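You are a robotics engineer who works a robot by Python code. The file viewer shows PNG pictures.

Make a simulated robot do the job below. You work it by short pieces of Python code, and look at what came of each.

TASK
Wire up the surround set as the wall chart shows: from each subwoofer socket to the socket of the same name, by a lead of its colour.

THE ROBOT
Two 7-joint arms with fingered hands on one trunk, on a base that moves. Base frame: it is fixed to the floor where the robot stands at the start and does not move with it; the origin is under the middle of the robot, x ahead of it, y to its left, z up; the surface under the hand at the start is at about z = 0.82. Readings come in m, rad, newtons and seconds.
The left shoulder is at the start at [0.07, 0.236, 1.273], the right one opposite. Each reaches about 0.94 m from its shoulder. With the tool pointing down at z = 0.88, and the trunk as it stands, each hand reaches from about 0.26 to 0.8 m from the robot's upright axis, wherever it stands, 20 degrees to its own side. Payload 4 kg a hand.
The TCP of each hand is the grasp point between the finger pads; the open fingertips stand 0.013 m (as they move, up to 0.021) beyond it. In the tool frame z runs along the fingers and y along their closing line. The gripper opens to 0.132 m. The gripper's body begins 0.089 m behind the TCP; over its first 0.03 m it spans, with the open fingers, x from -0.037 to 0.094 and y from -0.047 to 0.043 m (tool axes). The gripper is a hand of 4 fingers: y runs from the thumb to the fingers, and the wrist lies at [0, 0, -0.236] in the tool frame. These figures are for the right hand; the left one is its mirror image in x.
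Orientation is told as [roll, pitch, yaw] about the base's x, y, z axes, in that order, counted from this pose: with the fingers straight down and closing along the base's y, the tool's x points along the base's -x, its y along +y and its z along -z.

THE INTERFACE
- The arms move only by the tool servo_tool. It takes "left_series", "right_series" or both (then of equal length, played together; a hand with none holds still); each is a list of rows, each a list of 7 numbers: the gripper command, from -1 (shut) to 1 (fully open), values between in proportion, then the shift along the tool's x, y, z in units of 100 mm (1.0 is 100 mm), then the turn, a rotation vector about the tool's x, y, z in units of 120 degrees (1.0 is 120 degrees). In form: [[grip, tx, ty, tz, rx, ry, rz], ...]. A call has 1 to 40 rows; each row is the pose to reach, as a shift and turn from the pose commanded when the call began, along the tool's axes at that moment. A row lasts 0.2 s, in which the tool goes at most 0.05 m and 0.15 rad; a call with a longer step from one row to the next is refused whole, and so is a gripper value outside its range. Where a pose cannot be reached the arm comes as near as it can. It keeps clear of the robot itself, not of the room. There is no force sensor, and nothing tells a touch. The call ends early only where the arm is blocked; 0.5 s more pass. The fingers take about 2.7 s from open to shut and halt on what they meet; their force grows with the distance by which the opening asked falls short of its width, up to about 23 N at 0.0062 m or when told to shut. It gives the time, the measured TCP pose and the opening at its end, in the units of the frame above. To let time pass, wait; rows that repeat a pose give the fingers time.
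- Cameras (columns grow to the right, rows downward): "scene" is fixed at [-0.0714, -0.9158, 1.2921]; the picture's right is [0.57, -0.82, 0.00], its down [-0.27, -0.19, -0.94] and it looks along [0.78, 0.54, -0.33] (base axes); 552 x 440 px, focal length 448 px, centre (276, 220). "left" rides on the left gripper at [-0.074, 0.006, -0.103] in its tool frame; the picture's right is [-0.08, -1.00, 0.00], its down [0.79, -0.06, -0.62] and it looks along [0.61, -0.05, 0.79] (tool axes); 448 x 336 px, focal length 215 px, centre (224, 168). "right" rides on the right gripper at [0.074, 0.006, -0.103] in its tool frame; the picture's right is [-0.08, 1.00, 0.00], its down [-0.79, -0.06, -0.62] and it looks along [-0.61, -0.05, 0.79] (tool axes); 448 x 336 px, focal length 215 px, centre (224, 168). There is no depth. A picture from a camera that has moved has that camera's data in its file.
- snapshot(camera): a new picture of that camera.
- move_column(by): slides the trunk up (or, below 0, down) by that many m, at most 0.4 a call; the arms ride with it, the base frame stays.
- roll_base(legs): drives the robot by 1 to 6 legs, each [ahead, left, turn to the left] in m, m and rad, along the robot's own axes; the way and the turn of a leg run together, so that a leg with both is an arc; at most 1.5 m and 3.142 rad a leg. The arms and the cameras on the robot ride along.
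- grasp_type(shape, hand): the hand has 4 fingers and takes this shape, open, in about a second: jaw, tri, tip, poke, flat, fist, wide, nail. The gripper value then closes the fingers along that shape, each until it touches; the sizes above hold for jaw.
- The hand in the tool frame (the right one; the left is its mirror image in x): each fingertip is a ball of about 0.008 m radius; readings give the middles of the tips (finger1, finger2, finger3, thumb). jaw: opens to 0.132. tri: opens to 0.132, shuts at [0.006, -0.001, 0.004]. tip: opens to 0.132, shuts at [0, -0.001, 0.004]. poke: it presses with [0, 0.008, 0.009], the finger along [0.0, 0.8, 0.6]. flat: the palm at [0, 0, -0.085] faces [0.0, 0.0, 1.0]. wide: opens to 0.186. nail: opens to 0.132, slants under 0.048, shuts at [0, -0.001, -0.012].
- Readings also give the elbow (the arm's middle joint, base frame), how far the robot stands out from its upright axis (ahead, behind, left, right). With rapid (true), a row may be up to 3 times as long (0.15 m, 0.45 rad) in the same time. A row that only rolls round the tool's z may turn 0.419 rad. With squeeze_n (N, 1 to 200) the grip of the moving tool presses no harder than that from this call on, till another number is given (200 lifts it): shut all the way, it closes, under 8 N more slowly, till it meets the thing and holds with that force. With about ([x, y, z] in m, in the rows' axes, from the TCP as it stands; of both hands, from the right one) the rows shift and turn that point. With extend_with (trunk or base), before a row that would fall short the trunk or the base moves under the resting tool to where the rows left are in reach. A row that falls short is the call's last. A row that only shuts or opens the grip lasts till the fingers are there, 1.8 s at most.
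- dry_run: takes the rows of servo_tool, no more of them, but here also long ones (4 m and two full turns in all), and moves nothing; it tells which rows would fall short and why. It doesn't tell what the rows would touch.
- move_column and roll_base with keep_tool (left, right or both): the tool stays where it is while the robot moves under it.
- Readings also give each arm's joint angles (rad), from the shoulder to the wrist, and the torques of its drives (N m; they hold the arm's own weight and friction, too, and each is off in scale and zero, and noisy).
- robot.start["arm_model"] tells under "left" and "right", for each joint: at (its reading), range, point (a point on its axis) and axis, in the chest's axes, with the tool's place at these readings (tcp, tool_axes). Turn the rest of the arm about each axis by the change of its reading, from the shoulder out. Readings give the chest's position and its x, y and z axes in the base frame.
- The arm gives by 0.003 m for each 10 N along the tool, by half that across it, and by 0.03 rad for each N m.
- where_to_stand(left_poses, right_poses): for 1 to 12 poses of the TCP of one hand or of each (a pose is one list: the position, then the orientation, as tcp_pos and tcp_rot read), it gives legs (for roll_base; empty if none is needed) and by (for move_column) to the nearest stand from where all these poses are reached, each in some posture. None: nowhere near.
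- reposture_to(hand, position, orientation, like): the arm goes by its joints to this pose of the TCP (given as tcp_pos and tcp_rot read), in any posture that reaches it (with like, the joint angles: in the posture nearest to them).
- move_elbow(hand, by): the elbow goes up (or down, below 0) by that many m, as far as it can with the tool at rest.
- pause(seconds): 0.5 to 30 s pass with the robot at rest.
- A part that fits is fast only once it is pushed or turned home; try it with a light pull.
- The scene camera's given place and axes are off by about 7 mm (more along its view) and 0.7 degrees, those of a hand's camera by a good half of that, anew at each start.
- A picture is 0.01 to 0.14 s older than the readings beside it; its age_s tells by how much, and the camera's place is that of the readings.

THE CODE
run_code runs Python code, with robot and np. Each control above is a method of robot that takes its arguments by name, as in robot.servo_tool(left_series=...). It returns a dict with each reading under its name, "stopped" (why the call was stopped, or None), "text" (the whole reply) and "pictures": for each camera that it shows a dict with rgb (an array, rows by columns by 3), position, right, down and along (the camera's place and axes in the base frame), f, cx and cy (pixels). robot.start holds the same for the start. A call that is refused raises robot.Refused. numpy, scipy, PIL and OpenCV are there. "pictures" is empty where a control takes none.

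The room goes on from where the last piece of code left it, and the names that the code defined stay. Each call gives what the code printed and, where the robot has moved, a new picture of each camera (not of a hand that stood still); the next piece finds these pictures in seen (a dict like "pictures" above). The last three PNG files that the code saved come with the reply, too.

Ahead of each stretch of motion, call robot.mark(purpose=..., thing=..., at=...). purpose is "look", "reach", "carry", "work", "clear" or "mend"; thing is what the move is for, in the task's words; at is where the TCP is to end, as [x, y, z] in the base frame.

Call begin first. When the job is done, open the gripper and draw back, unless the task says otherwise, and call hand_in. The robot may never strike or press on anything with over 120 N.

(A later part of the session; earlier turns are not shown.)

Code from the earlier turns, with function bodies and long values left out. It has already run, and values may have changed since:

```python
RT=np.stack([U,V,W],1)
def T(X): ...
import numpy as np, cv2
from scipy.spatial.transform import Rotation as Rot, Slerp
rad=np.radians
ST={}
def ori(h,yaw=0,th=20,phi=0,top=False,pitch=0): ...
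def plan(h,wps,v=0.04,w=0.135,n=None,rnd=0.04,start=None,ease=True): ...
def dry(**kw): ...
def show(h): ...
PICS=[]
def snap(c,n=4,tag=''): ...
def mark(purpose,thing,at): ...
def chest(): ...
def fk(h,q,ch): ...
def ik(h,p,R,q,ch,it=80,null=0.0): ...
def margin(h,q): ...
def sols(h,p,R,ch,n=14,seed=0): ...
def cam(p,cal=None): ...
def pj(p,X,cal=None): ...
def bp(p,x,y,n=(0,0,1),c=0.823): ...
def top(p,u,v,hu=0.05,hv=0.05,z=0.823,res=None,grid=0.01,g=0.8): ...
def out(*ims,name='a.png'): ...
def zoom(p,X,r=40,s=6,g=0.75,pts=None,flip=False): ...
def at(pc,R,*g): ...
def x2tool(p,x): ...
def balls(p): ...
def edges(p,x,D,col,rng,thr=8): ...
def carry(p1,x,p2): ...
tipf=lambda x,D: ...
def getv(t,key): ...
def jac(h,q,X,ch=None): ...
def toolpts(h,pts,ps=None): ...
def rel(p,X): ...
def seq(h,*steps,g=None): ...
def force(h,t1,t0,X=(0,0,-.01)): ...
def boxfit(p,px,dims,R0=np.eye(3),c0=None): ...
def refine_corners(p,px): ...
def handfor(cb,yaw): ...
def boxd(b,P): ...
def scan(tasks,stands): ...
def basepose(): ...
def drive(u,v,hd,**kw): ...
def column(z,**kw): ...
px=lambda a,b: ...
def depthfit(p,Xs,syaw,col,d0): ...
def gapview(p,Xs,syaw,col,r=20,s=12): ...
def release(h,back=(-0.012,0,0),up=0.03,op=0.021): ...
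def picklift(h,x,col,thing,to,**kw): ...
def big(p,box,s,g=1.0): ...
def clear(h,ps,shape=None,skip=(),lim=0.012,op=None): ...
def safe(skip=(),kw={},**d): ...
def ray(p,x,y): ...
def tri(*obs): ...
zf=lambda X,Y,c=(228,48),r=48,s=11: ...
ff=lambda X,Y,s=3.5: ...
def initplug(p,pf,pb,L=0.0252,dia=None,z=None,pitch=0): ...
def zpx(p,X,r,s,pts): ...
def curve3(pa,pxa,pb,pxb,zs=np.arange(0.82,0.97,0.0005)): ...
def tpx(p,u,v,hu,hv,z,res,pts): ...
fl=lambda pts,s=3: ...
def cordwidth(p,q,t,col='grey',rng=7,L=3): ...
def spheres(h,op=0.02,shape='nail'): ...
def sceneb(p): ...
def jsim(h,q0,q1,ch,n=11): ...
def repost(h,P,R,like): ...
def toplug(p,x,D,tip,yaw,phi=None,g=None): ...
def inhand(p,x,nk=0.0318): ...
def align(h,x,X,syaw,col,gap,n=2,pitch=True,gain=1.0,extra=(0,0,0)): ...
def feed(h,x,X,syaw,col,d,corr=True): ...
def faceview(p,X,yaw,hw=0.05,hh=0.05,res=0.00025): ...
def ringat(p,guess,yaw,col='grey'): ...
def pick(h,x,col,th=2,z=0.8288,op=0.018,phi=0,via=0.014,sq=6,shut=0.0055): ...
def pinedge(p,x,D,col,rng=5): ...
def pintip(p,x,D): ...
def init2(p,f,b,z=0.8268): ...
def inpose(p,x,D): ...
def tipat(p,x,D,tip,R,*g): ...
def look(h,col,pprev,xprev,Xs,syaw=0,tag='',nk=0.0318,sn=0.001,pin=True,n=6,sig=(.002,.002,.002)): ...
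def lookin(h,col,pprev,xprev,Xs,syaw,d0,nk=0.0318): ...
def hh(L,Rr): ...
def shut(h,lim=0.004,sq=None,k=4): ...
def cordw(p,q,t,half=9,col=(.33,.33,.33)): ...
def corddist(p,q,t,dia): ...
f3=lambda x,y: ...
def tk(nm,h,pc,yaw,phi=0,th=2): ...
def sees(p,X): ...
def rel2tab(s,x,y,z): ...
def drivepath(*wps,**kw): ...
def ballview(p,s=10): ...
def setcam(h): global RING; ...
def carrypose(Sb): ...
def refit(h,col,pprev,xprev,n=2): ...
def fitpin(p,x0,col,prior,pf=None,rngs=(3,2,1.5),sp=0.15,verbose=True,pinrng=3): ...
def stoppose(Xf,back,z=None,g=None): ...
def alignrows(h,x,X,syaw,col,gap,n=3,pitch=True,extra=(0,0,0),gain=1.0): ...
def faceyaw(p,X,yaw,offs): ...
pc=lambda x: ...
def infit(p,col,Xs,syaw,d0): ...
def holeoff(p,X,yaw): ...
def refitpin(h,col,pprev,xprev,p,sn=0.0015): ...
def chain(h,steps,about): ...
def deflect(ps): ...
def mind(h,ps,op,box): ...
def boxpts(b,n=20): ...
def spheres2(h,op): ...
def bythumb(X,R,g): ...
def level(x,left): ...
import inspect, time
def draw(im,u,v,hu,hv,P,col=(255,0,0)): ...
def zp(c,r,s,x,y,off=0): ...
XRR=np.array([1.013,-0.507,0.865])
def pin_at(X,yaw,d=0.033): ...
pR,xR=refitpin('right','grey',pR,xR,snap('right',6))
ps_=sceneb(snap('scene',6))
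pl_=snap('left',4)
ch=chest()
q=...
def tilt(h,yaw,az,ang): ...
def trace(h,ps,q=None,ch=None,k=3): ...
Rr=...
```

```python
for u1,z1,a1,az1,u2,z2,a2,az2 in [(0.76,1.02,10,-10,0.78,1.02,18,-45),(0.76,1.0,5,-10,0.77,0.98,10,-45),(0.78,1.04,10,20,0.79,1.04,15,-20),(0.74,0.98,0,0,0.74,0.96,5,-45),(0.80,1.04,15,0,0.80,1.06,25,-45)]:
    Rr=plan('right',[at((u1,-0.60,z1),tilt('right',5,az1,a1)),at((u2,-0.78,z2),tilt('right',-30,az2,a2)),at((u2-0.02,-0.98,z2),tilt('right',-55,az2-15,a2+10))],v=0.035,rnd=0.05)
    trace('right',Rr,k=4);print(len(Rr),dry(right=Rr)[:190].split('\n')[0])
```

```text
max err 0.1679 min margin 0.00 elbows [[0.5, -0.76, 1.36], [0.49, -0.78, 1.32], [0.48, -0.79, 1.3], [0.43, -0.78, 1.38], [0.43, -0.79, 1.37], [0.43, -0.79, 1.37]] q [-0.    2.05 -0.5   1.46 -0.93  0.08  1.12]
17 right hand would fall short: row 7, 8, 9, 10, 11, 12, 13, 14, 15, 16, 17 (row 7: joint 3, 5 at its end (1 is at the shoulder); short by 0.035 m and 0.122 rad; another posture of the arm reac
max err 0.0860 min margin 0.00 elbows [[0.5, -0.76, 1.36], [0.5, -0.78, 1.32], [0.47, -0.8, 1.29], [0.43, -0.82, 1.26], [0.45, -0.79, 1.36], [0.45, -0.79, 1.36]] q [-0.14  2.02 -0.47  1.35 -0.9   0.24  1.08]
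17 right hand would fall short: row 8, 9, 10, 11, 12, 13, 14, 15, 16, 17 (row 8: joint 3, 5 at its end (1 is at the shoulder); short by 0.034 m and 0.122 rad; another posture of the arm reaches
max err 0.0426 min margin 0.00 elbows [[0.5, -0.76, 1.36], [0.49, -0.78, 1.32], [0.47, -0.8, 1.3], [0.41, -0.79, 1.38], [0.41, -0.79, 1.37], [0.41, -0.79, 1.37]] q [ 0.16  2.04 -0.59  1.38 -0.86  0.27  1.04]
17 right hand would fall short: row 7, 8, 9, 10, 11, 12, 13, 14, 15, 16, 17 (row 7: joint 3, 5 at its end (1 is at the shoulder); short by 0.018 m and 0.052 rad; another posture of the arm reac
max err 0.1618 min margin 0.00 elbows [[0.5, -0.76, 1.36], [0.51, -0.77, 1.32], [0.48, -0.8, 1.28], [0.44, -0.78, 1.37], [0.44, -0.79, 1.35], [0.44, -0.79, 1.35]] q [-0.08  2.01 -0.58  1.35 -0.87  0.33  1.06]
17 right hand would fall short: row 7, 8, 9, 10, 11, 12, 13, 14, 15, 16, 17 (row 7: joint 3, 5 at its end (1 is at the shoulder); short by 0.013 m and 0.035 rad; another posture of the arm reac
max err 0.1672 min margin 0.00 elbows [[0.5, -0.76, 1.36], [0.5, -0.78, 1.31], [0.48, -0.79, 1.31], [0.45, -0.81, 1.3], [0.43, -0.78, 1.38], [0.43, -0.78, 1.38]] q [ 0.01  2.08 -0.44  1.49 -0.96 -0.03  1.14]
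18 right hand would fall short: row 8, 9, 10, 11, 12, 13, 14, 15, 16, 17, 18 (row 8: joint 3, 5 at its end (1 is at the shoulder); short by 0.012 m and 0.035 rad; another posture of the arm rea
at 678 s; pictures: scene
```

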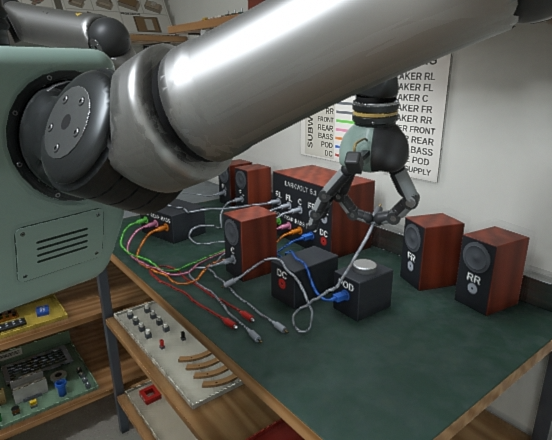

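```python
ch=chest();q0=np.array(ST['right_joint angles'])
tgF=at((0.70,-0.86,1.07),tilt('right',-45,-60,22))
S=sols('right',tgF[0],tgF[1],ch,n=30)
for m,q,el in S[:8]: print(round(m,2),q.round(2),el.round(2))
q1=min(S,key=lambda s:np.abs(s[1]-q0).max()-s[0])[1];print('take',q1.round(2))
for f in np.linspace(0,1,9):
    p,R,pts,ax=fk('right',q0*(1-f)+q1*f,ch);print(p.round(3),R[:,2].round(2),'yaw %.0f'%np.degrees(np.arctan2(-R[1,0],-R[0,0])),'elbow',pts[3].round(2))
tgR=at(pin_at(XRR,-9.5,0.055),ori('right',-9.5,-2,-3))
back=plan('right',[at((0.70,-1.0,1.05),tilt('right',-55,-65,28)),at((0.80,-0.68,1.08),tilt('right',-25,-30,14)),at((0.92,-0.52,0.94),ori('right',-9.5,2,-3)),tgR,at(pin_at(XRR,-9.5,0.02),ori('right',-9.5,7,-3))],start=tgF,v=0.035)
o=trace('right',back,q=q1,k=5);print(np.round([a[1] for a in o],2))
```

```text
0.48 [2.18 0.08 1.68 1.92 0.92 0.22 1.98] [ 0.63 -0.48  1.42]
0.31 [ 0.24  2.25 -0.54  1.9  -1.08  0.17  1.19] [ 0.37 -0.76  1.43]
0.0 [ 1.75  0.12  1.31  1.84  1.47 -0.02  2.14] [ 0.68 -0.49  1.29]
take [ 0.24  2.25 -0.54  1.9  -1.08  0.17  1.19]
[ 0.681 -0.503  1.074] [ 0.1   0.05 -0.99] yaw 28 elbow [ 0.5  -0.76  1.37]
[ 0.685 -0.479  1.037] [ 0.03  0.22 -0.97] yaw 21 elbow [ 0.51 -0.78  1.31]
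[ 0.691 -0.484  1.005] [ 0.01  0.36 -0.93] yaw 10 elbow [ 0.49 -0.8   1.26]
[ 0.695 -0.52   0.975] [ 0.04  0.42 -0.91] yaw -3 elbow [ 0.45 -0.82  1.23]
[ 0.694 -0.585  0.952] [ 0.1   0.39 -0.91] yaw -17 elbow [ 0.4  -0.83  1.23]
[ 0.684 -0.668  0.944] [ 0.15  0.28 -0.95] yaw -31 elbow [ 0.36 -0.83  1.26]
[ 0.673 -0.755  0.961] [ 0.18  0.1  -0.98] yaw -41 elbow [ 0.34 -0.82  1.31]
[ 0.675 -0.826  1.004] [ 0.18 -0.12 -0.98] yaw -46 elbow [ 0.34 -0.8   1.37]
[ 0.704 -0.862  1.058] [ 0.19 -0.32 -0.93] yaw -44 elbow [ 0.37 -0.76  1.43]
max err 0.0441 min margin 0.00 elbows [[0.37, -0.77, 1.43], [0.39, -0.78, 1.41], [0.42, -0.75, 1.43], [0.51, -0.71, 1.42], [0.63, -0.62, 1.36], [0.65, -0.6, 1.32], [0.65, -0.6, 1.32]] q [-1.15  2.57  0.45  1.28 -0.59  0.44  1.21]
[0.33 0.35 0.37 0.4  0.41 0.4  0.39 0.37 0.36 0.36 0.35 0.34 0.33 0.31 0.3  0.29 0.27 0.23 0.18 0.12 0.05 0.   0.   0.   0.   0.  ]
at 678 s; pictures: none, as the robot has not moved
```

```python
def jsim(h,q0,q1,ch,n=11):
    ps=[];dm=9
    for f in np.linspace(0,1,n):
        p,R,pts,ax=fk(h,q0*(1-f)+q1*f,ch);ps.append((p,R,-1))
        sh,el=pts[1],pts[3];dm=min(dm,min(np.linalg.norm(sh*(1-t)+el*t-np.array([0.2,-0.897,1.29])) for t in np.linspace(0,1,11)))
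        print(p.round(3),R[:,2].round(2),'yaw %.0f'%np.degrees(np.arctan2(-R[1,0],-R[0,0])),'elbow',el.round(2))
    print('upper arm to scene camera %.2f'%dm);clear(h,ps);return ps
tgF=at((0.73,-0.95,1.07),tilt('right',-50,-60,22))
qF,e,_=ik('right',tgF[0],tgF[1],q1,ch,null=0.3);print(qF.round(2),e)
_=jsim('right',q0,qF,ch)
tgB=at((0.87,-0.56,1.0),ori('right',-12,4,-4))
qB,e,_=ik('right',tgB[0],tgB[1],[2.2,1.0,-2.2,1.4,-1.3,0.4,0.9],ch,null=0.3);print(qB.round(2),e)
_=jsim('right',qF,qB,ch)
```

```text
[ 0.09  2.19 -0.55  1.54 -1.    0.27  1.05] 2.3065638791312862e-05
[ 0.681 -0.503  1.074] [ 0.1   0.05 -0.99] yaw 28 elbow [ 0.5  -0.76  1.37]
[ 0.691 -0.481  1.044] [ 0.03  0.21 -0.98] yaw 22 elbow [ 0.51 -0.77  1.32]
[ 0.702 -0.48   1.015] [-0.01  0.34 -0.94] yaw 13 elbow [ 0.5  -0.79  1.27]
[ 0.713 -0.502  0.985] [-0.    0.42 -0.91] yaw 3 elbow [ 0.48 -0.8   1.24]
[ 0.72  -0.548  0.956] [ 0.04  0.46 -0.89] yaw -9 elbow [ 0.45 -0.82  1.23]
[ 0.719 -0.614  0.932] [ 0.09  0.43 -0.9 ] yaw -21 elbow [ 0.41 -0.82  1.23]
[ 0.71  -0.695  0.92 ] [ 0.14  0.34 -0.93] yaw -33 elbow [ 0.38 -0.83  1.25]
[ 0.698 -0.78   0.928] [ 0.17  0.2  -0.96] yaw -42 elbow [ 0.36 -0.83  1.29]
[ 0.691 -0.859  0.958] [ 0.18  0.03 -0.98] yaw -49 elbow [ 0.36 -0.82  1.33]
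[ 0.701 -0.92   1.005] [ 0.18 -0.16 -0.97] yaw -51 elbow [ 0.37 -0.8   1.37]
[ 0.734 -0.952  1.059] [ 0.19 -0.32 -0.93] yaw -49 elbow [ 0.41 -0.77  1.41]
upper arm to scene camera 0.18
right 11 rows; near: 
[ 2.05  0.96 -2.09  1.49 -1.38  0.26  0.92] 7.665678299764253e-05
[ 0.734 -0.952  1.059] [ 0.19 -0.32 -0.93] yaw -49 elbow [ 0.41 -0.77  1.41]
[ 0.703 -0.949  1.003] [ 0.17 -0.2  -0.96] yaw -55 elbow [ 0.38 -0.8   1.37]
[ 0.692 -0.92   0.946] [ 0.16 -0.07 -0.98] yaw -57 elbow [ 0.38 -0.82  1.33]
[ 0.699 -0.872  0.896] [ 0.15  0.06 -0.99] yaw -56 elbow [ 0.39 -0.83  1.28]
[ 0.719 -0.811  0.862] [ 0.12  0.18 -0.98] yaw -52 elbow [ 0.41 -0.83  1.24]
[ 0.745 -0.745  0.846] [ 0.09  0.27 -0.96] yaw -46 elbow [ 0.44 -0.82  1.22]
[ 0.773 -0.682  0.847] [ 0.06  0.31 -0.95] yaw -38 elbow [ 0.48 -0.8   1.21]
[ 0.801 -0.629  0.864] [ 0.03  0.31 -0.95] yaw -31 elbow [ 0.52 -0.78  1.21]
[ 0.826 -0.589  0.894] [ 0.01  0.26 -0.97] yaw -23 elbow [ 0.55 -0.76  1.23]
[ 0.85  -0.565  0.935] [ 0.03  0.18 -0.98] yaw -17 elbow [ 0.58 -0.73  1.27]
[ 0.872 -0.557  0.988] [ 0.08  0.05 -1.  ] yaw -12 elbow [ 0.59 -0.71  1.31]
upper arm to scene camera 0.20
right 11 rows; near:
at 678 s; pictures: none, as the robot has not moved
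```

```python
b0=np.array(basepose())
def ride(X,b0,b1):
    Q=Rot.from_euler('z',rad(b1[2]-b0[2]));return Q.apply(np.array(X)-[b0[0],b0[1],0])+[b1[0],b1[1],0]
for hp,yw,az,an in [((0.82,-0.66,1.07),-25,10,10),((0.83,-0.68,1.05),-30,20,10),((0.81,-0.68,1.03),-30,30,8),((0.82,-0.70,1.05),-30,50,14),((0.80,-0.72,1.06),-35,70,18)]:
    Rr=plan('right',[at(hp,tilt('right',yw,az,an))],v=0.035)
    o=trace('right',Rr,k=20);print('  ',dry(right=Rr)[:120].split('\n')[0])
    p,R,pts,ax=fk('right',o[-1][3],ch)
    for b1 in [(0.222,-0.43,-1),(0.222,-0.43,-4)]:
        sh,el,hd=ride(pts[1],b0,b1),ride(pts[3],b0,b1),ride(hp,b0,b1)
        print('   ',b1,'hand',hd.round(2),'elbow',el.round(2),'cam %.2f'%min(np.linalg.norm(sh*(1-t)+el*t-np.array([0.2,-0.897,1.29])) for t in np.linspace(0,1,11)))
```

```text
max err 0.0000 min margin 0.00 elbows [[0.5, -0.76, 1.36], [0.5, -0.77, 1.35]] q [ 2.6   1.16 -2.5   1.66 -1.43  0.29  1.02]
   every row is in reach
    (0.222, -0.43, -1) hand [ 0.72 -0.94  1.07] elbow [ 0.39 -0.98  1.35] cam 0.15
    (0.222, -0.43, -4) hand [ 0.69 -0.97  1.07] elbow [ 0.36 -0.99  1.35] cam 0.13
max err 0.0000 min margin 0.00 elbows [[0.5, -0.76, 1.36], [0.51, -0.77, 1.32]] q [ 2.48  1.2  -2.4   1.57 -1.44  0.27  1.01]
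   every row is in reach
    (0.222, -0.43, -1) hand [ 0.73 -0.96  1.05] elbow [ 0.39 -0.98  1.32] cam 0.16
    (0.222, -0.43, -4) hand [ 0.7  -0.99  1.05] elbow [ 0.36 -0.99  1.32] cam 0.13
max err 0.0000 min margin 0.00 elbows [[0.5, -0.76, 1.36], [0.5, -0.78, 1.32]] q [ 2.5   1.24 -2.45  1.62 -1.44  0.27  1.02]
   every row is in reach
    (0.222, -0.43, -1) hand [ 0.71 -0.96  1.03] elbow [ 0.38 -0.99  1.32] cam 0.15
    (0.222, -0.43, -4) hand [ 0.68 -0.98  1.03] elbow [ 0.35 -1.    1.32] cam 0.13
max err 0.0000 min margin 0.00 elbows [[0.49, -0.76, 1.36], [0.49, -0.79, 1.31]] q [ 2.55  1.27 -2.46  1.49 -1.44  0.37  0.89]
   every row is in reach
    (0.222, -0.43, -1) hand [ 0.71 -0.98  1.05] elbow [ 0.37 -0.99  1.31] cam 0.14
    (0.222, -0.43, -4) hand [ 0.68 -1.01  1.05] elbow [ 0.34 -1.    1.31] cam 0.12
max err 0.0158 min margin 0.00 elbows [[0.49, -0.77, 1.36], [0.49, -0.79, 1.32]] q [ 2.61  1.27 -2.57  1.38 -1.47  0.52  0.85]
   right hand would fall short: row 4, 5, 6, 7, 8, 9, 10 (row 4: joint 3, 5 at its end (1 is at the shoulder); short by 0.0
    (0.222, -0.43, -1) hand [ 0.69 -1.    1.06] elbow [ 0.37 -0.99  1.32] cam 0.14
    (0.222, -0.43, -4) hand [ 0.66 -1.02  1.06] elbow [ 0.34 -1.    1.32] cam 0.12
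at 678 s; pictures: scene
```

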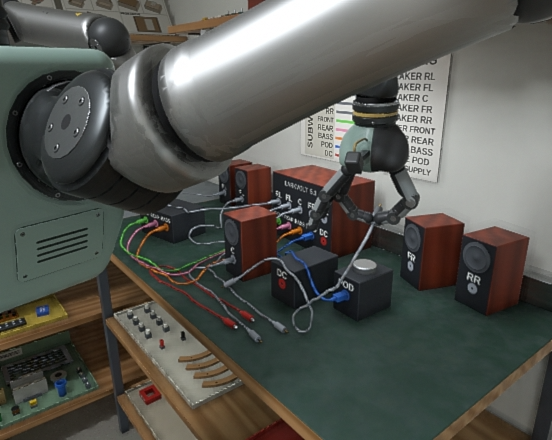

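```python
X=np.array([0.465,-0.98,0.95]);c=[]
for q in PICS:
    o,M=cam(q);Y=(X-o)@M
    if Y[2]>0.1:
        x,y=pj(q,X)
        if 10<x<q['rgb'].shape[1]-10 and 10<y<q['rgb'].shape[0]-10: c.append((q['id'],q['cam'],int(x),int(y),round(float(Y[2]),2)))
print(c)
ims=[]
for i,cm,x,y,d in sorted(c,key=lambda t:t[4])[:1]+c[:2]:
    ims.append(zoom(PICS[i],X,90,3,pts=[[0.465,-0.98,z] for z in np.arange(0.8,1.31,0.05)]+[[0.44,-0.84,z] for z in np.arange(0.8,1.31,0.05)]))
out(*ims)
```

```text
[(252, 'right', 18, 146, 0.28)]
at 678 s; pictures: a.png
```

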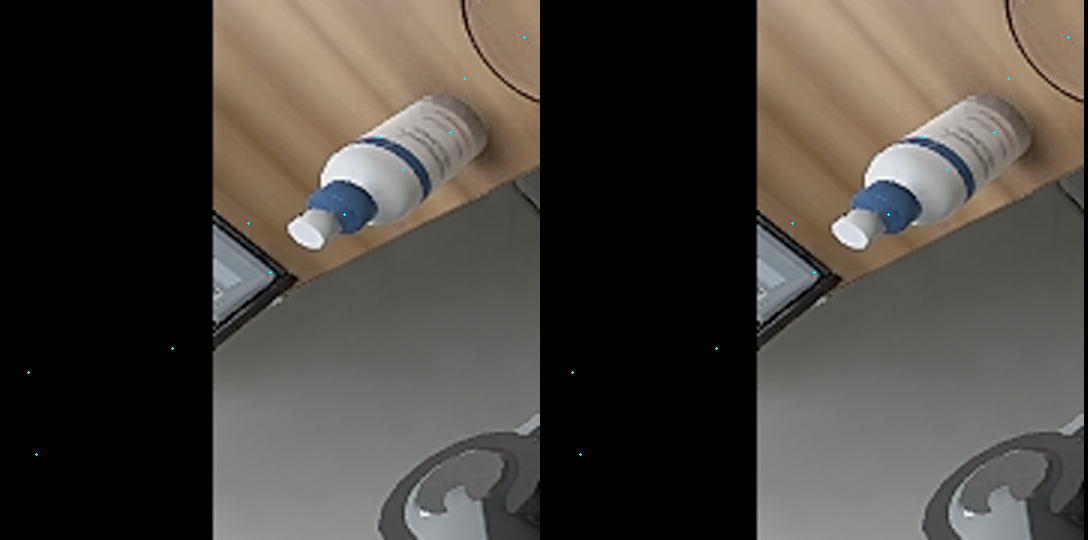

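```python
q=PICS[252];print(cam(q)[0],q['t']);out(big(q,(0,0,448,336),2));print([bp(q,27,149,c=z).round(2) for z in (0.8,0.9,1.0,1.1)])
for i in range(248,258): print(i,PICS[i]['cam'],cam(PICS[i])[0].round(2),cam(PICS[i])[1][:,2].round(2))
```

```text
[ 0.4323 -0.6756  1.1813] 369.4
[array([ 0.5 , -1.17,  0.8 ]), array([ 0.48, -1.04,  0.9 ]), array([ 0.46, -0.91,  1.  ]), array([ 0.45, -0.78,  1.1 ])]
248 right [ 0.54 -0.09  1.18] [ 0.63 -0.08 -0.77]
249 scene [ 0.2  -0.9   1.29] [ 0.59  0.74 -0.33]
250 left [0.76 0.15 1.13] [ 0.6   0.23 -0.77]
251 left [ 0.71 -0.51  1.13] [ 0.64  0.05 -0.77]
252 right [ 0.43 -0.68  1.18] [ 0.58 -0.27 -0.77]
253 left [ 0.86 -0.59  0.95] [ 0.64  0.02 -0.77]
254 left [ 0.86 -0.59  0.95] [ 0.64  0.02 -0.77]
255 left [ 0.86 -0.59  0.92] [ 0.64  0.04 -0.76]
256 left [ 0.86 -0.59  0.94] [ 0.65  0.04 -0.76]
257 right [ 0.54 -0.74  1.15] [ 0.63 -0.14 -0.77]
at 678 s; pictures: a.png
```

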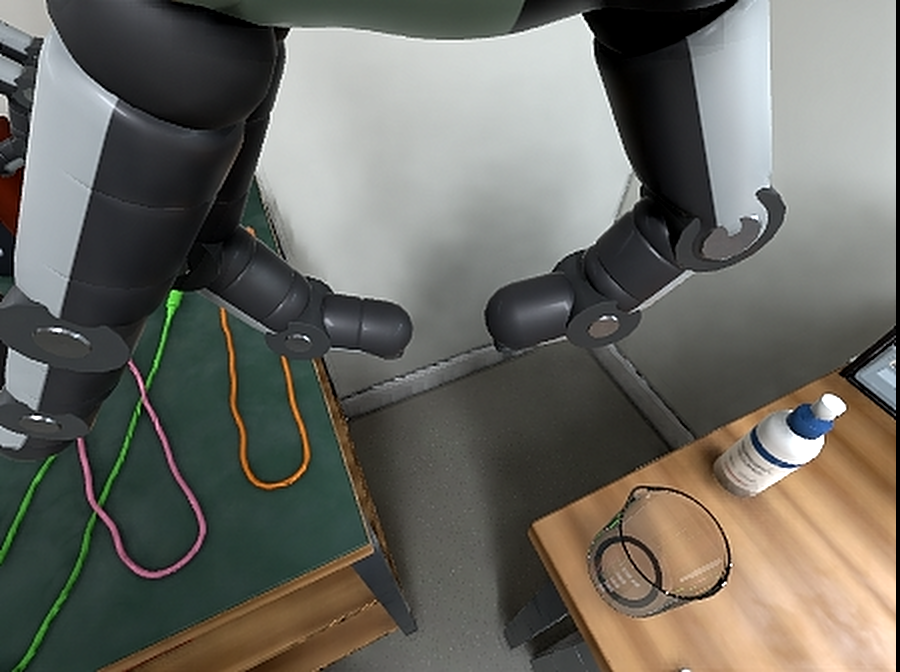

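```python
fl=lambda x,y:(447.5-x/2,335.5-y/2)
for x,y in [(597,350),(680,450),(345,418),(520,368)]: print('floor',bp(q,*fl(x,y),c=0.0).round(2))
for x,y in [(530,525),(700,440),(840,372),(605,672)]: print('top',bp(q,*fl(x,y),c=0.8).round(2),bp(q,*fl(x,y),c=0.75).round(2))
for x,y in [(840,373),(896,328),(896,415)]: print('screen',[bp(q,*fl(x,y),n=(0,1,0),c=v).round(2) for v in (-1.05,-1.15,-1.25)])
ims=[np.asarray(robot.start['pictures'][c]['rgb']) for c in ('left','right')];out(*ims)
print([ (c,T(robot.start['pictures'][c]['position']).round(2),(RT.T@np.array(robot.start['pictures'][c]['along'])).round(2)) for c in ('left','right')])
```

```text
floor [ 1.06 -1.53  0.  ]
floor [ 0.65 -1.52  0.  ]
floor [ 1.16 -0.66  0.  ]
floor [ 1.1  -1.25  0.  ]
top [ 0.5  -0.78  0.8 ] [ 0.51 -0.8   0.75]
top [ 0.5  -0.97  0.8 ] [ 0.51 -1.01  0.75]
top [ 0.5  -1.17  0.8 ] [ 0.51 -1.23  0.75]
top [ 0.4  -0.78  0.8 ] [ 0.39 -0.79  0.75]
screen [array([ 0.48, -1.05,  0.89]), array([ 0.5 , -1.15,  0.81]), array([ 0.51, -1.25,  0.74])]
screen [array([ 0.48, -1.05,  0.95]), array([ 0.5 , -1.15,  0.89]), array([ 0.51, -1.25,  0.82])]
screen [array([ 0.44, -1.05,  0.89]), array([ 0.44, -1.15,  0.82]), array([ 0.44, -1.25,  0.74])]
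[('left', array([0.59, 0.26, 1.38]), array([-0.57, -0.23, -0.79])), ('right', array([ 0.47, -0.24,  1.38]), array([ 0.6 ,  0.13, -0.79]))]
at 678 s; pictures: a.png
```

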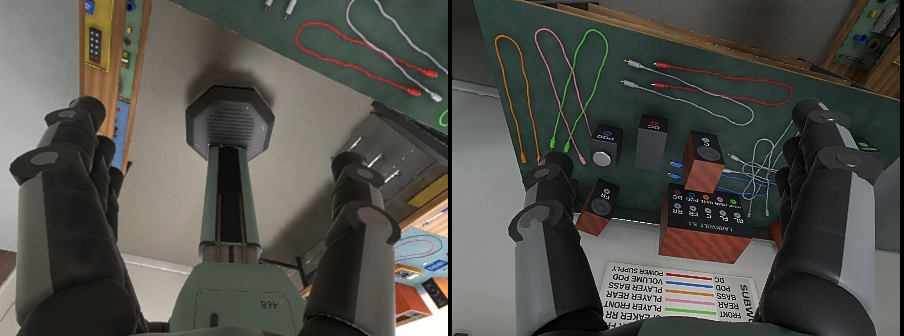

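```python
def jpath(h,qs,n=8,zmin=None):
    o=[]
    for a,b in zip(qs[:-1],qs[1:]):
        for f in np.linspace(0,1,n+1)[1:]:
            p,R,pts,ax=fk(h,a*(1-f)+b*f,ch);o.append((p,R))
    return o
w=jpath('right',[q0,qF]);Rr=plan('right',w,v=0.04,rnd=0.02);print(len(Rr),dry(right=Rr)[:260].split('\n')[0])
for az,an,z in [(90,25,1.0),(90,35,1.02),(70,30,1.02),(90,15,0.95),(60,40,1.05),(110,30,1.0)]:
    Rr=plan('right',[at((0.72,-0.56,z),tilt('right',0,az,an)),at((0.72,-0.72,z-0.02),tilt('right',-25,az,an*0.8)),at((0.71,-0.86,z),tilt('right',-45,0,8)),at((0.72,-0.97,1.06),tilt('right',-50,-60,20))],v=0.04,rnd=0.05)
    print(az,an,z,len(Rr),dry(right=Rr)[:200].split('\n')[0])
```

```text
20 every row is in reach
90 25 1.0 18 right hand would fall short: row 7, 8, 9, 10, 11, 12, 13, 14, 15, 16, 17, 18 (row 7: joint 3, 5 at its end (1 is at the shoulder); short by 0.01 m and 0.035 rad; another posture of the arm reaches the
90 35 1.02 19 every row is in reach
70 30 1.02 18 every row is in reach
90 15 0.95 18 right hand would fall short: row 8, 9, 10, 11, 12, 13, 14, 15, 16, 17, 18 (row 8: joint 3, 5 at its end (1 is at the shoulder); short by 0.015 m and 0.035 rad; another posture of the arm reaches the l
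60 40 1.05 19 right hand would fall short: row 4, 5, 6, 7, 8, 9, 10, 11, 12, 13, 14, 15, 16, 17, 18, 19 (row 4: joint 1, 3, 5 at its end (1 is at the shoulder); short by 0.003 m and 0.035 rad; another posture of th
110 30 1.0 19 right hand would fall short: row 8, 9, 10, 11, 12, 13, 14, 15, 16, 17, 18, 19 (row 8: joint 3, 5 at its end (1 is at the shoulder); short by 0.01 m and 0.035 rad; another posture of the arm reaches th
at 678 s; pictures: scene
```

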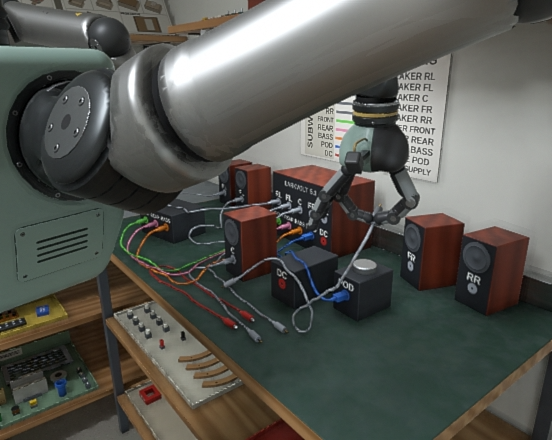

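```python
def outw(az,an,z): return [at((0.72,-0.56,z),tilt('right',0,az,an)),at((0.715,-0.72,z-0.02),tilt('right',-25,az,an*0.8)),at((0.70,-0.86,z),tilt('right',-45,0,8)),at((0.70,-0.97,1.06),tilt('right',-50,-60,20))]
def backw(az,an,z,u): return [at((0.71,-0.86,z+0.02),tilt('right',-45,0,8)),at((u-0.02,-0.72,z),tilt('right',-30,az,an*0.85)),at((u,-0.60,z),tilt('right',-15,az,an)),at((0.86,-0.53,z-0.02),tilt('right',-10,az,an*0.4)),tgR]
for o_ in [(80,32,1.01),(90,35,1.02)]:
  for b_ in [(80,32,1.0,0.76),(90,35,1.0,0.75),(90,25,0.97,0.78),(90,40,1.0,0.74),(70,30,0.98,0.76)]:
    A=plan('right',outw(*o_),v=0.045,rnd=0.05,ease=False);Bk=plan('right',backw(*b_),start=A[-1][:2],v=0.045,rnd=0.05,ease=False)
    print(o_,b_,len(A),len(Bk),dry(right=A+Bk)[:200].split('\n')[0])
A=plan('right',outw(80,32,1.01),v=0.04,rnd=0.05);trace('right',A,k=2);clear('right',A)
```

```text
(80, 32, 1.01) (80, 32, 1.0, 0.76) 16 16 every row is in reach
(80, 32, 1.01) (90, 35, 1.0, 0.75) 16 16 right hand would fall short: row 31, 32 (row 31: joint 1, 2 at its end (1 is at the shoulder); short by 0.005 m and 0.0 rad; another posture of the arm reaches the last pose; with extend_with the robo
(80, 32, 1.01) (90, 25, 0.97, 0.78) 16 15 right hand would fall short: row 30, 31 (row 30: joint 1, 2 at its end (1 is at the shoulder); short by 0.006 m and 0.0 rad; another posture of the arm reaches the last pose; with extend_with the robo
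(80, 32, 1.01) (90, 40, 1.0, 0.74) 16 17 right hand would fall short: row 32, 33 (row 32: joint 1, 2 at its end (1 is at the shoulder); short by 0.005 m and 0.0 rad; another posture of the arm reaches the last pose; with extend_with the robo
(80, 32, 1.01) (70, 30, 0.98, 0.76) 16 15 every row is in reach
(90, 35, 1.02) (80, 32, 1.0, 0.76) 17 16 right hand would fall short: row 32, 33 (row 32: joint 1, 2 at its end (1 is at the shoulder); short by 0.005 m and 0.0 rad; another posture of the arm reaches the last pose; with extend_with the robo
(90, 35, 1.02) (90, 35, 1.0, 0.75) 17 16 right hand would fall short: row 32, 33 (row 32: joint 1, 2 at its end (1 is at the shoulder); short by 0.005 m and 0.0 rad; another posture of the arm reaches the last pose; with extend_with the robo
(90, 35, 1.02) (90, 25, 0.97, 0.78) 17 15 right hand would fall short: row 31, 32 (row 31: joint 1, 2 at its end (1 is at the shoulder); short by 0.006 m and 0.0 rad; another posture of the arm reaches the last pose; with extend_with the robo
(90, 35, 1.02) (90, 40, 1.0, 0.74) 17 17 right hand would fall short: row 33, 34 (row 33: joint 1, 2 at its end (1 is at the shoulder); short by 0.005 m and 0.0 rad; another posture of the arm reaches the last pose; with extend_with the robo
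(90, 35, 1.02) (70, 30, 0.98, 0.76) 17 15 every row is in reach
max err 0.0001 min margin 0.00 elbows [[0.49, -0.77, 1.35], [0.47, -0.8, 1.28], [0.44, -0.82, 1.23], [0.41, -0.83, 1.24], [0.4, -0.81, 1.34], [0.4, -0.79, 1.38], [0.39, -0.78, 1.39], [0.39, -0.78, 1.41], [0.39, -0.77, 1.41], [0.39, -0.77, 1.41]] q [ 0.18  2.18 -0.67  1.53 -0.98  0.3   0.99]
right 18 rows; near:
at 678 s; pictures: scene
```

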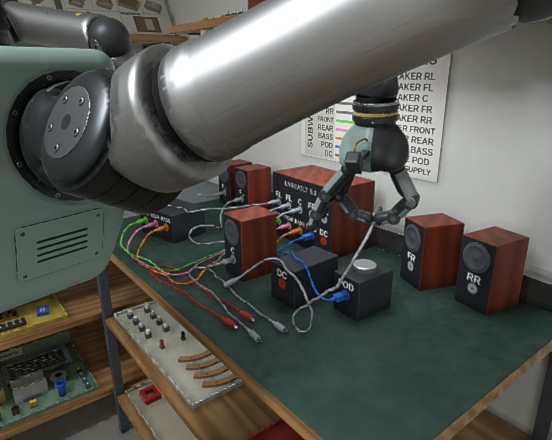

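```python
A=plan('right',outw(80,32,1.01)[:3],v=0.035,rnd=0.05)
mark('carry','top grey lead, drawn out of the heap, to speaker RR',A[-1][0])
r=safe(right=A);time.sleep(.6)
pR,xR=refitpin('right','grey',pR,xR,snap('right',6))
ps_=sceneb(snap('scene',6));out(big(ps_,(140,120,552,400),3,0.8)[::-1,::-1].copy(),name='s.png');pl_=snap('left',4);out(big(pl_,(120,130,330,336),4),name='l.png')
```

```text
right 16 rows; near: 
t 682.5 rows 16 err mm [ 0.8  1.6 -0.5] deg [-0.34  0.15 -0.09]
right tcp [ 0.7042 -0.8566  0.9977] z [ 0.137 -0.006 -0.991] y [0.702 0.707 0.092] open 0.0 q [ 0.5   1.96 -0.65  1.64 -1.28  0.31  0.92] elbow [ 0.38 -0.81  1.34]
plug front [ 0.7219 -0.8845  1.0158] yaw,pitch [-52.   18.7] sd mm [1.58 1.45 1.61] [4.  4.6] n [7] mad [0.27] {}
  body only: pitch 18.3 z 1.0153; pin edge strength 3
in hand [-3.1 -2.8 -7.9] [ -5.1 -13.5]
at 682 s; pictures: scene, right, s.png, l.png
```

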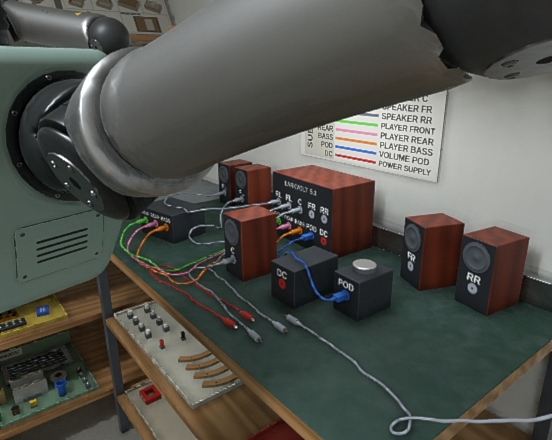

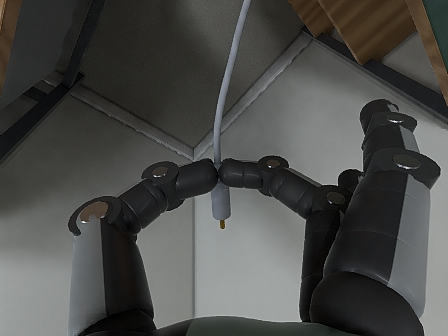

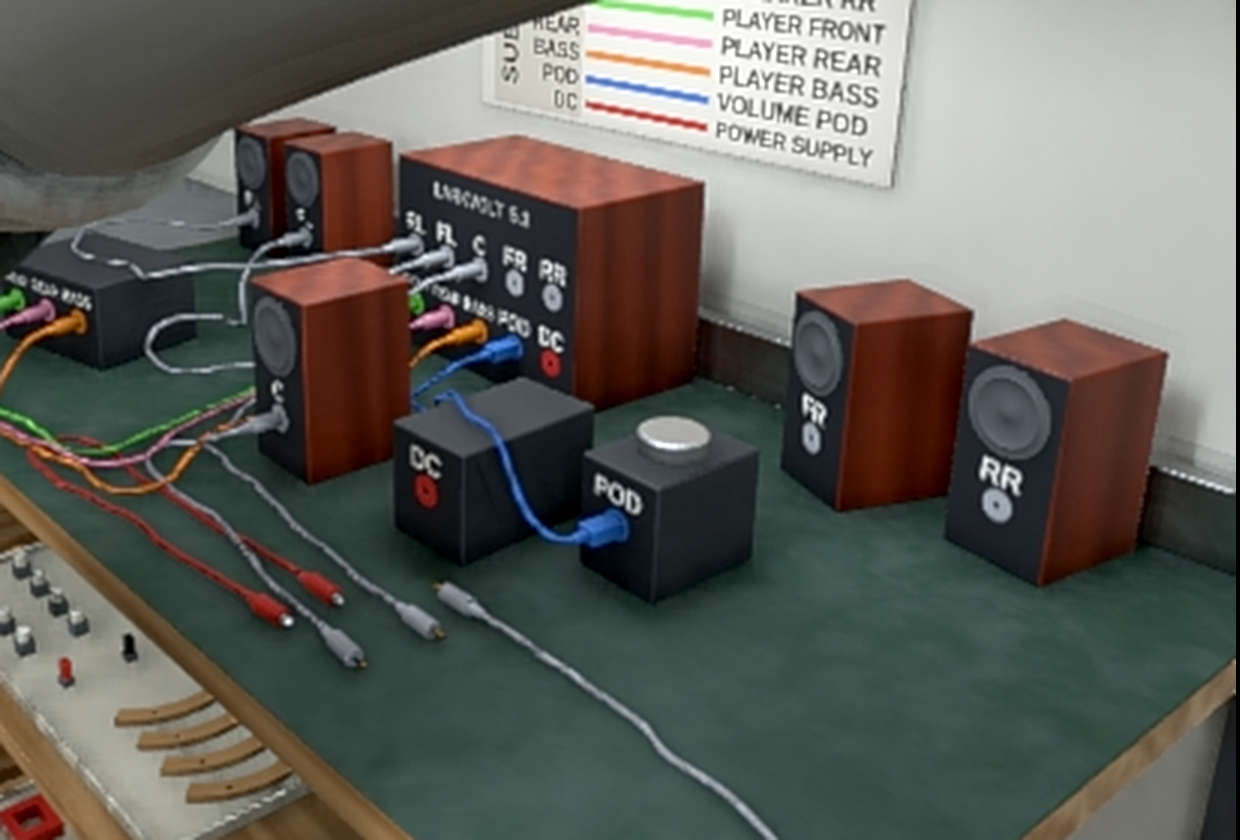

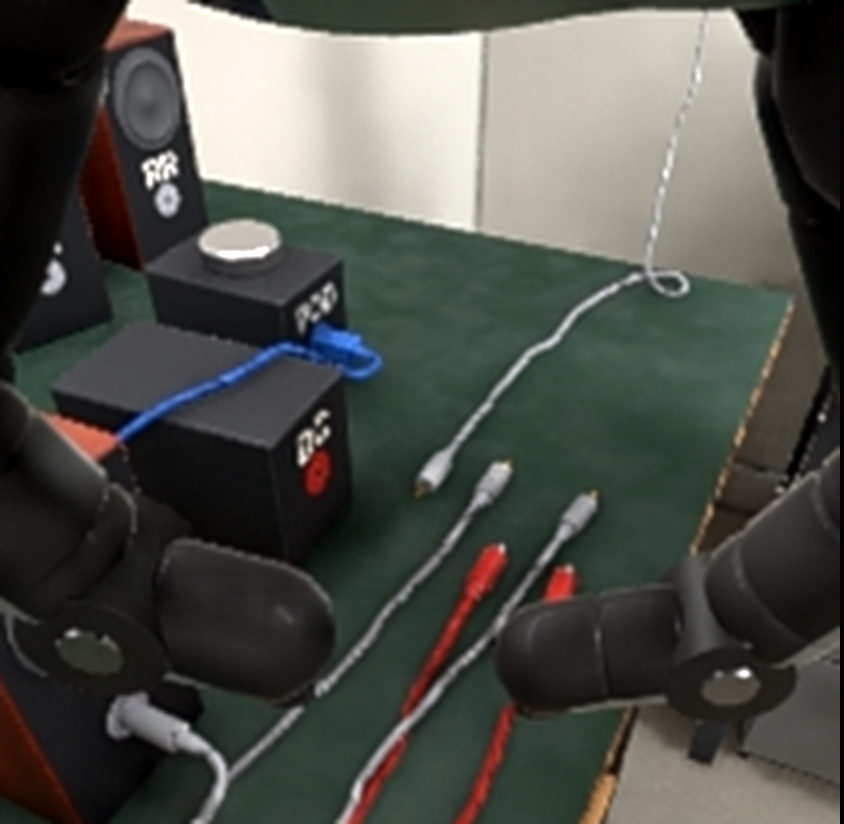

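```python
print(bp(ps_,140+440/3,120+590/3,c=0.826),bp(ps_,140+485/3,120+610/3,c=0.826))
A=plan('right',[at((0.695,-0.985,1.04),tilt('right',-52,-60,18))],v=0.03)
r=safe(right=A);time.sleep(.6)
ps_=sceneb(snap('scene',6));out(top(ps_,0.76,-0.42,0.24,0.26,z=0.825,res=0.0006,grid=0.05),name='s.png');pl_=snap('left',4);out(big(pl_,(120,130,330,336),4),name='l.png')
```

```text
[ 0.6963 -0.3023  0.826 ] [ 0.7034 -0.339   0.826 ]
right 6 rows; near: 
t 684.3 rows 6 err mm [-0.7 -2.5 -0.2] deg [ 0.27 -0.15  0.1 ]
right tcp [ 0.6981 -0.9892  1.0281] z [ 0.157 -0.263 -0.952] y [ 0.79   0.611 -0.038] open 0.0 q [ 0.34  2.04 -0.67  1.42 -1.16  0.22  0.85] elbow [ 0.38 -0.8   1.36]
at 685 s; pictures: scene, right, s.png, l.png
```

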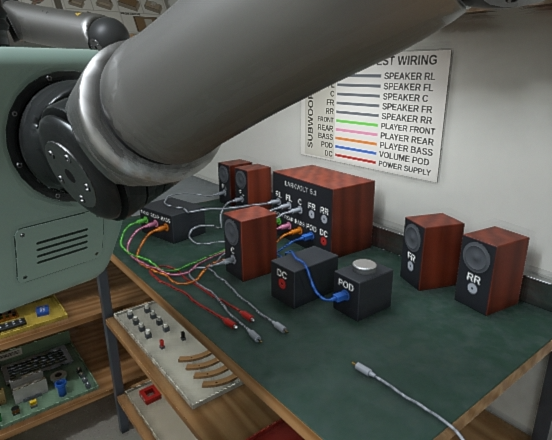

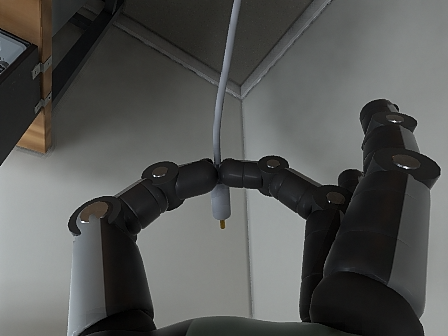

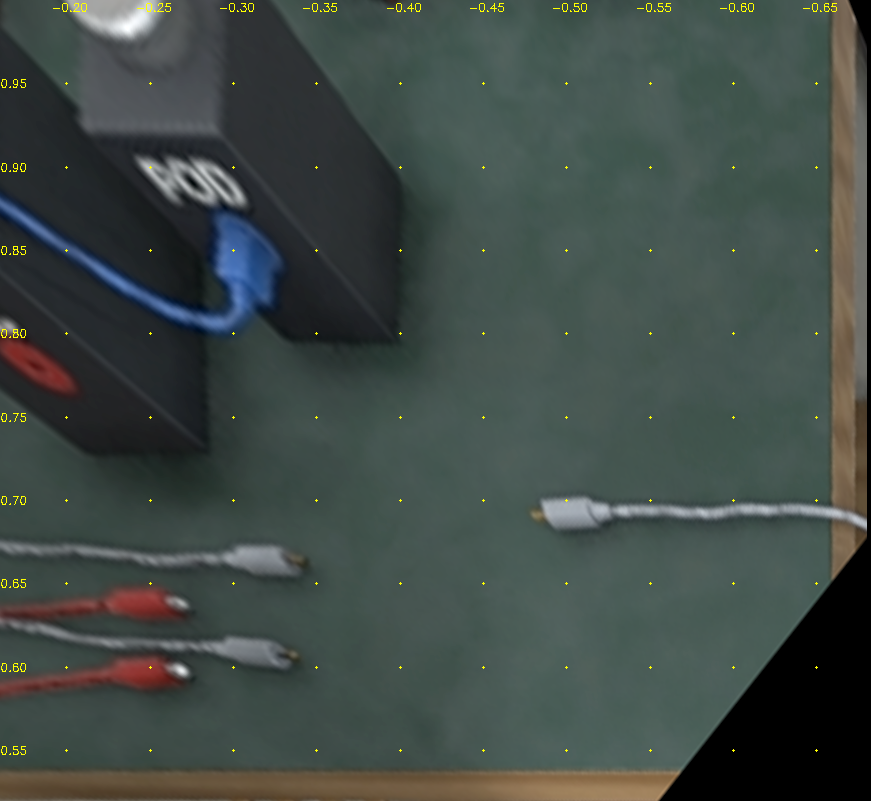

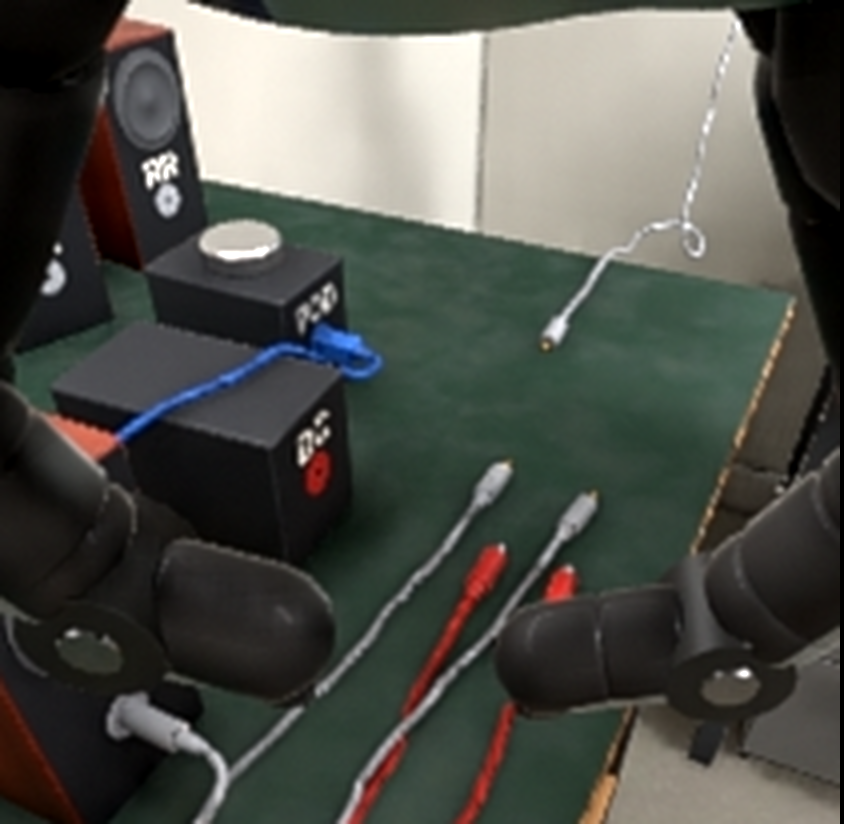

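```python
def bw(th,z,u,ph): return [at((u-0.05,-0.84,z-0.05),ori('right',-45,th*0.8,ph*0.7)),at((u,-0.64,z),ori('right',-25,th,ph)),at((u+0.03,-0.53,z-0.04),ori('right',-15,th*0.85,ph*0.8)),at((0.90,-0.50,1.0),ori('right',-10,th*0.3,ph*0.3)),tgR]
good=[]
for th in (40,60,75):
  for z in (1.16,1.24):
    for ph in (0,-25):
        Bk=plan('right',bw(th,z,0.80,ph),v=0.045,rnd=0.05);t=dry(right=Bk).split('\n')[0];print(th,z,ph,len(Bk),t[:150])
```

```text
40 1.16 0 20 right hand would fall short: row 18, 19, 20 (row 18: joint 1, 2 at its end (1 is at the shoulder); short by 0.011 m and 0.017 rad; another posture of 
40 1.16 -25 20 right hand would fall short: row 19, 20 (row 19: joint 1, 2 at its end (1 is at the shoulder); short by 0.033 m and 0.07 rad; another posture of the a
40 1.24 0 22 right hand would fall short: row 20, 21, 22 (row 20: joint 1, 2 at its end (1 is at the shoulder); short by 0.011 m and 0.017 rad; another posture of 
40 1.24 -25 22 right hand would fall short: row 21, 22 (row 21: joint 1, 2 at its end (1 is at the shoulder); short by 0.032 m and 0.07 rad; another posture of the a
60 1.16 0 21 right hand would fall short: row 19, 20, 21 (row 19: joint 1, 2 at its end (1 is at the shoulder); short by 0.004 m and 0.017 rad; another posture of 
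60 1.16 -25 22 every row is in reach
60 1.24 0 22 right hand would fall short: row 20, 21, 22 (row 20: joint 1, 2 at its end (1 is at the shoulder); short by 0.004 m and 0.017 rad; another posture of 
60 1.24 -25 22 right hand would fall short: row 21, 22 (row 21: joint 1, 2 at its end (1 is at the shoulder); short by 0.028 m and 0.07 rad; another posture of the a
75 1.16 0 24 right hand would fall short: row 23, 24 (row 23: joint 1, 2 at its end (1 is at the shoulder); short by 0.031 m and 0.087 rad; another posture of the 
75 1.16 -25 24 right hand would fall short: row 11, 12 (row 11: joint 4 at its end (1 is at the shoulder); short by 0.026 m and 0.052 rad; another posture of the arm
75 1.24 0 24 right hand would fall short: row 23, 24 (row 23: joint 1, 2 at its end (1 is at the shoulder); short by 0.031 m and 0.087 rad; another posture of the 
75 1.24 -25 24 right hand would fall short: row 23, 24 (row 23: joint 1, 2 at its end (1 is at the shoulder); short by 0.026 m and 0.087 rad; another posture of the
at 685 s; pictures: scene
```

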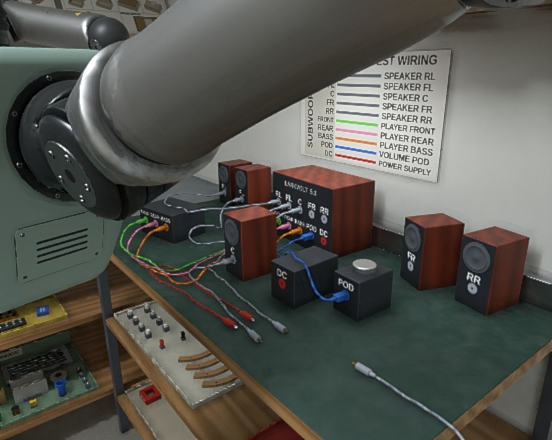

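```python
tgH=at(pin_at(XRR,-9.5,0.018),ori('right',-9.5,7,-3));tgLow=at((0.93,-0.30,0.85),ori('right',-20,0,0))
def bw(th,z,u,ph,yw): return [at((u-0.06,-0.84,z-0.05),ori('right',-45,th*0.75,ph*0.7)),at((u,-0.64,z),ori('right',yw,th,ph)),at((u+0.03,-0.53,z-0.07),ori('right',-15,th*0.75,ph*0.8)),at((0.90,-0.50,0.99),ori('right',-10,th*0.25,ph*0.3)),tgR]
t0=time.time()
for z in (1.2,1.24):
  for th in (50,65):
    for ph in (-35,-50):
      for u in (0.80,0.86):
        Bk=plan('right',bw(th,z,u,ph,-25)+[tgH],v=0.045,rnd=0.05);t=dry(right=Bk).split('\n')[0];print(th,z,ph,u,len(Bk),t[27:120] if 'short' in t else t)
print(time.time()-t0)
```

```text
50 1.2 -35 0.8 23 every row is in reach
50 1.2 -35 0.86 23 every row is in reach
50 1.2 -50 0.8 24 every row is in reach
50 1.2 -50 0.86 24 every row is in reach
65 1.2 -35 0.8 24 every row is in reach
65 1.2 -35 0.86 24 every row is in reach
65 1.2 -50 0.8 26 every row is in reach
65 1.2 -50 0.86 26 every row is in reach
50 1.24 -35 0.8 23 : row 20, 21, 22, 23 (row 20: joint 1, 2 at its end (1 is at the shoulder); short by 0.006 m 
50 1.24 -35 0.86 24 : row 21, 22, 23, 24 (row 21: joint 1, 2 at its end (1 is at the shoulder); short by 0.01 m a
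50 1.24 -50 0.8 24 every row is in reach
50 1.24 -50 0.86 24 every row is in reach
65 1.24 -35 0.8 24 : row 21, 22, 23, 24 (row 21: joint 1, 2 at its end (1 is at the shoulder); short by 0.003 m 
65 1.24 -35 0.86 24 every row is in reach
65 1.24 -50 0.8 26 every row is in reach
65 1.24 -50 0.86 26 every row is in reach
8.055352449417114
at 685 s; pictures: scene
```

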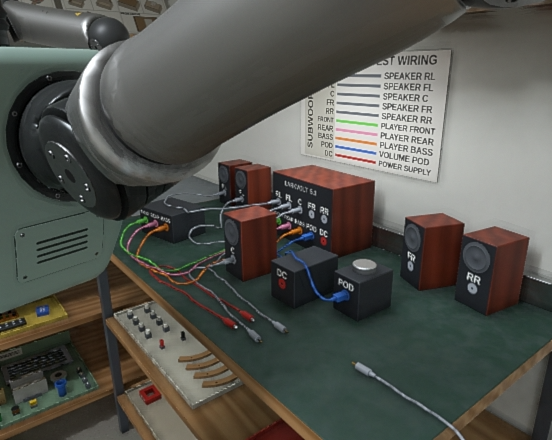

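```python
w=bw(52,1.2,0.86,-40,-25)[:3]+[at((0.905,-0.50,1.0),ori('right',-10,12,-12)),at((0.925,-0.497,0.93),ori('right',-9.5,2,-4))]
Bk=plan('right',w,v=0.04,rnd=0.05)
print(dry(right=Bk+plan('right',[tgR,tgH],start=Bk[-1][:2])).split('\n')[0])
mark('carry','top grey lead, to speaker RR',tgR[0])
r=safe(right=Bk);time.sleep(.6)
pR,xR=refitpin('right','grey',pR,xR,snap('right',6))
ps_=sceneb(snap('scene',6));out(big(ps_,(200,160,552,440),3,0.8)[::-1,::-1].copy(),name='s.png');out(big(pR,(0,0,448,336),2),name='r.png')
```

```text
every row is in reach
right 23 rows; near: 
t 689.8 rows 23 err mm [1.2 0.6 1.6] deg [-0.09  0.12 -0.35]
right tcp [ 0.9272 -0.4932  0.9196] z [ 0.044  0.061 -0.997] y [0.171 0.983 0.068] open 0.0 q [ 1.69  0.74 -1.77  1.13 -1.43  0.15  0.78] elbow [ 0.65 -0.63  1.25]
plug front [ 0.958  -0.501   0.9347] yaw,pitch [-8.9 15.2] sd mm [0.99 0.23 0.71] [0.7 1. ] n [57] mad [0.26] {}
  body only: pitch 17.5 z 0.9355; pin edge strength 22
in hand [-1.2 -2.5 -6.9] [  1.9 -13.2]
at 690 s; pictures: scene, right, s.png, r.png
```

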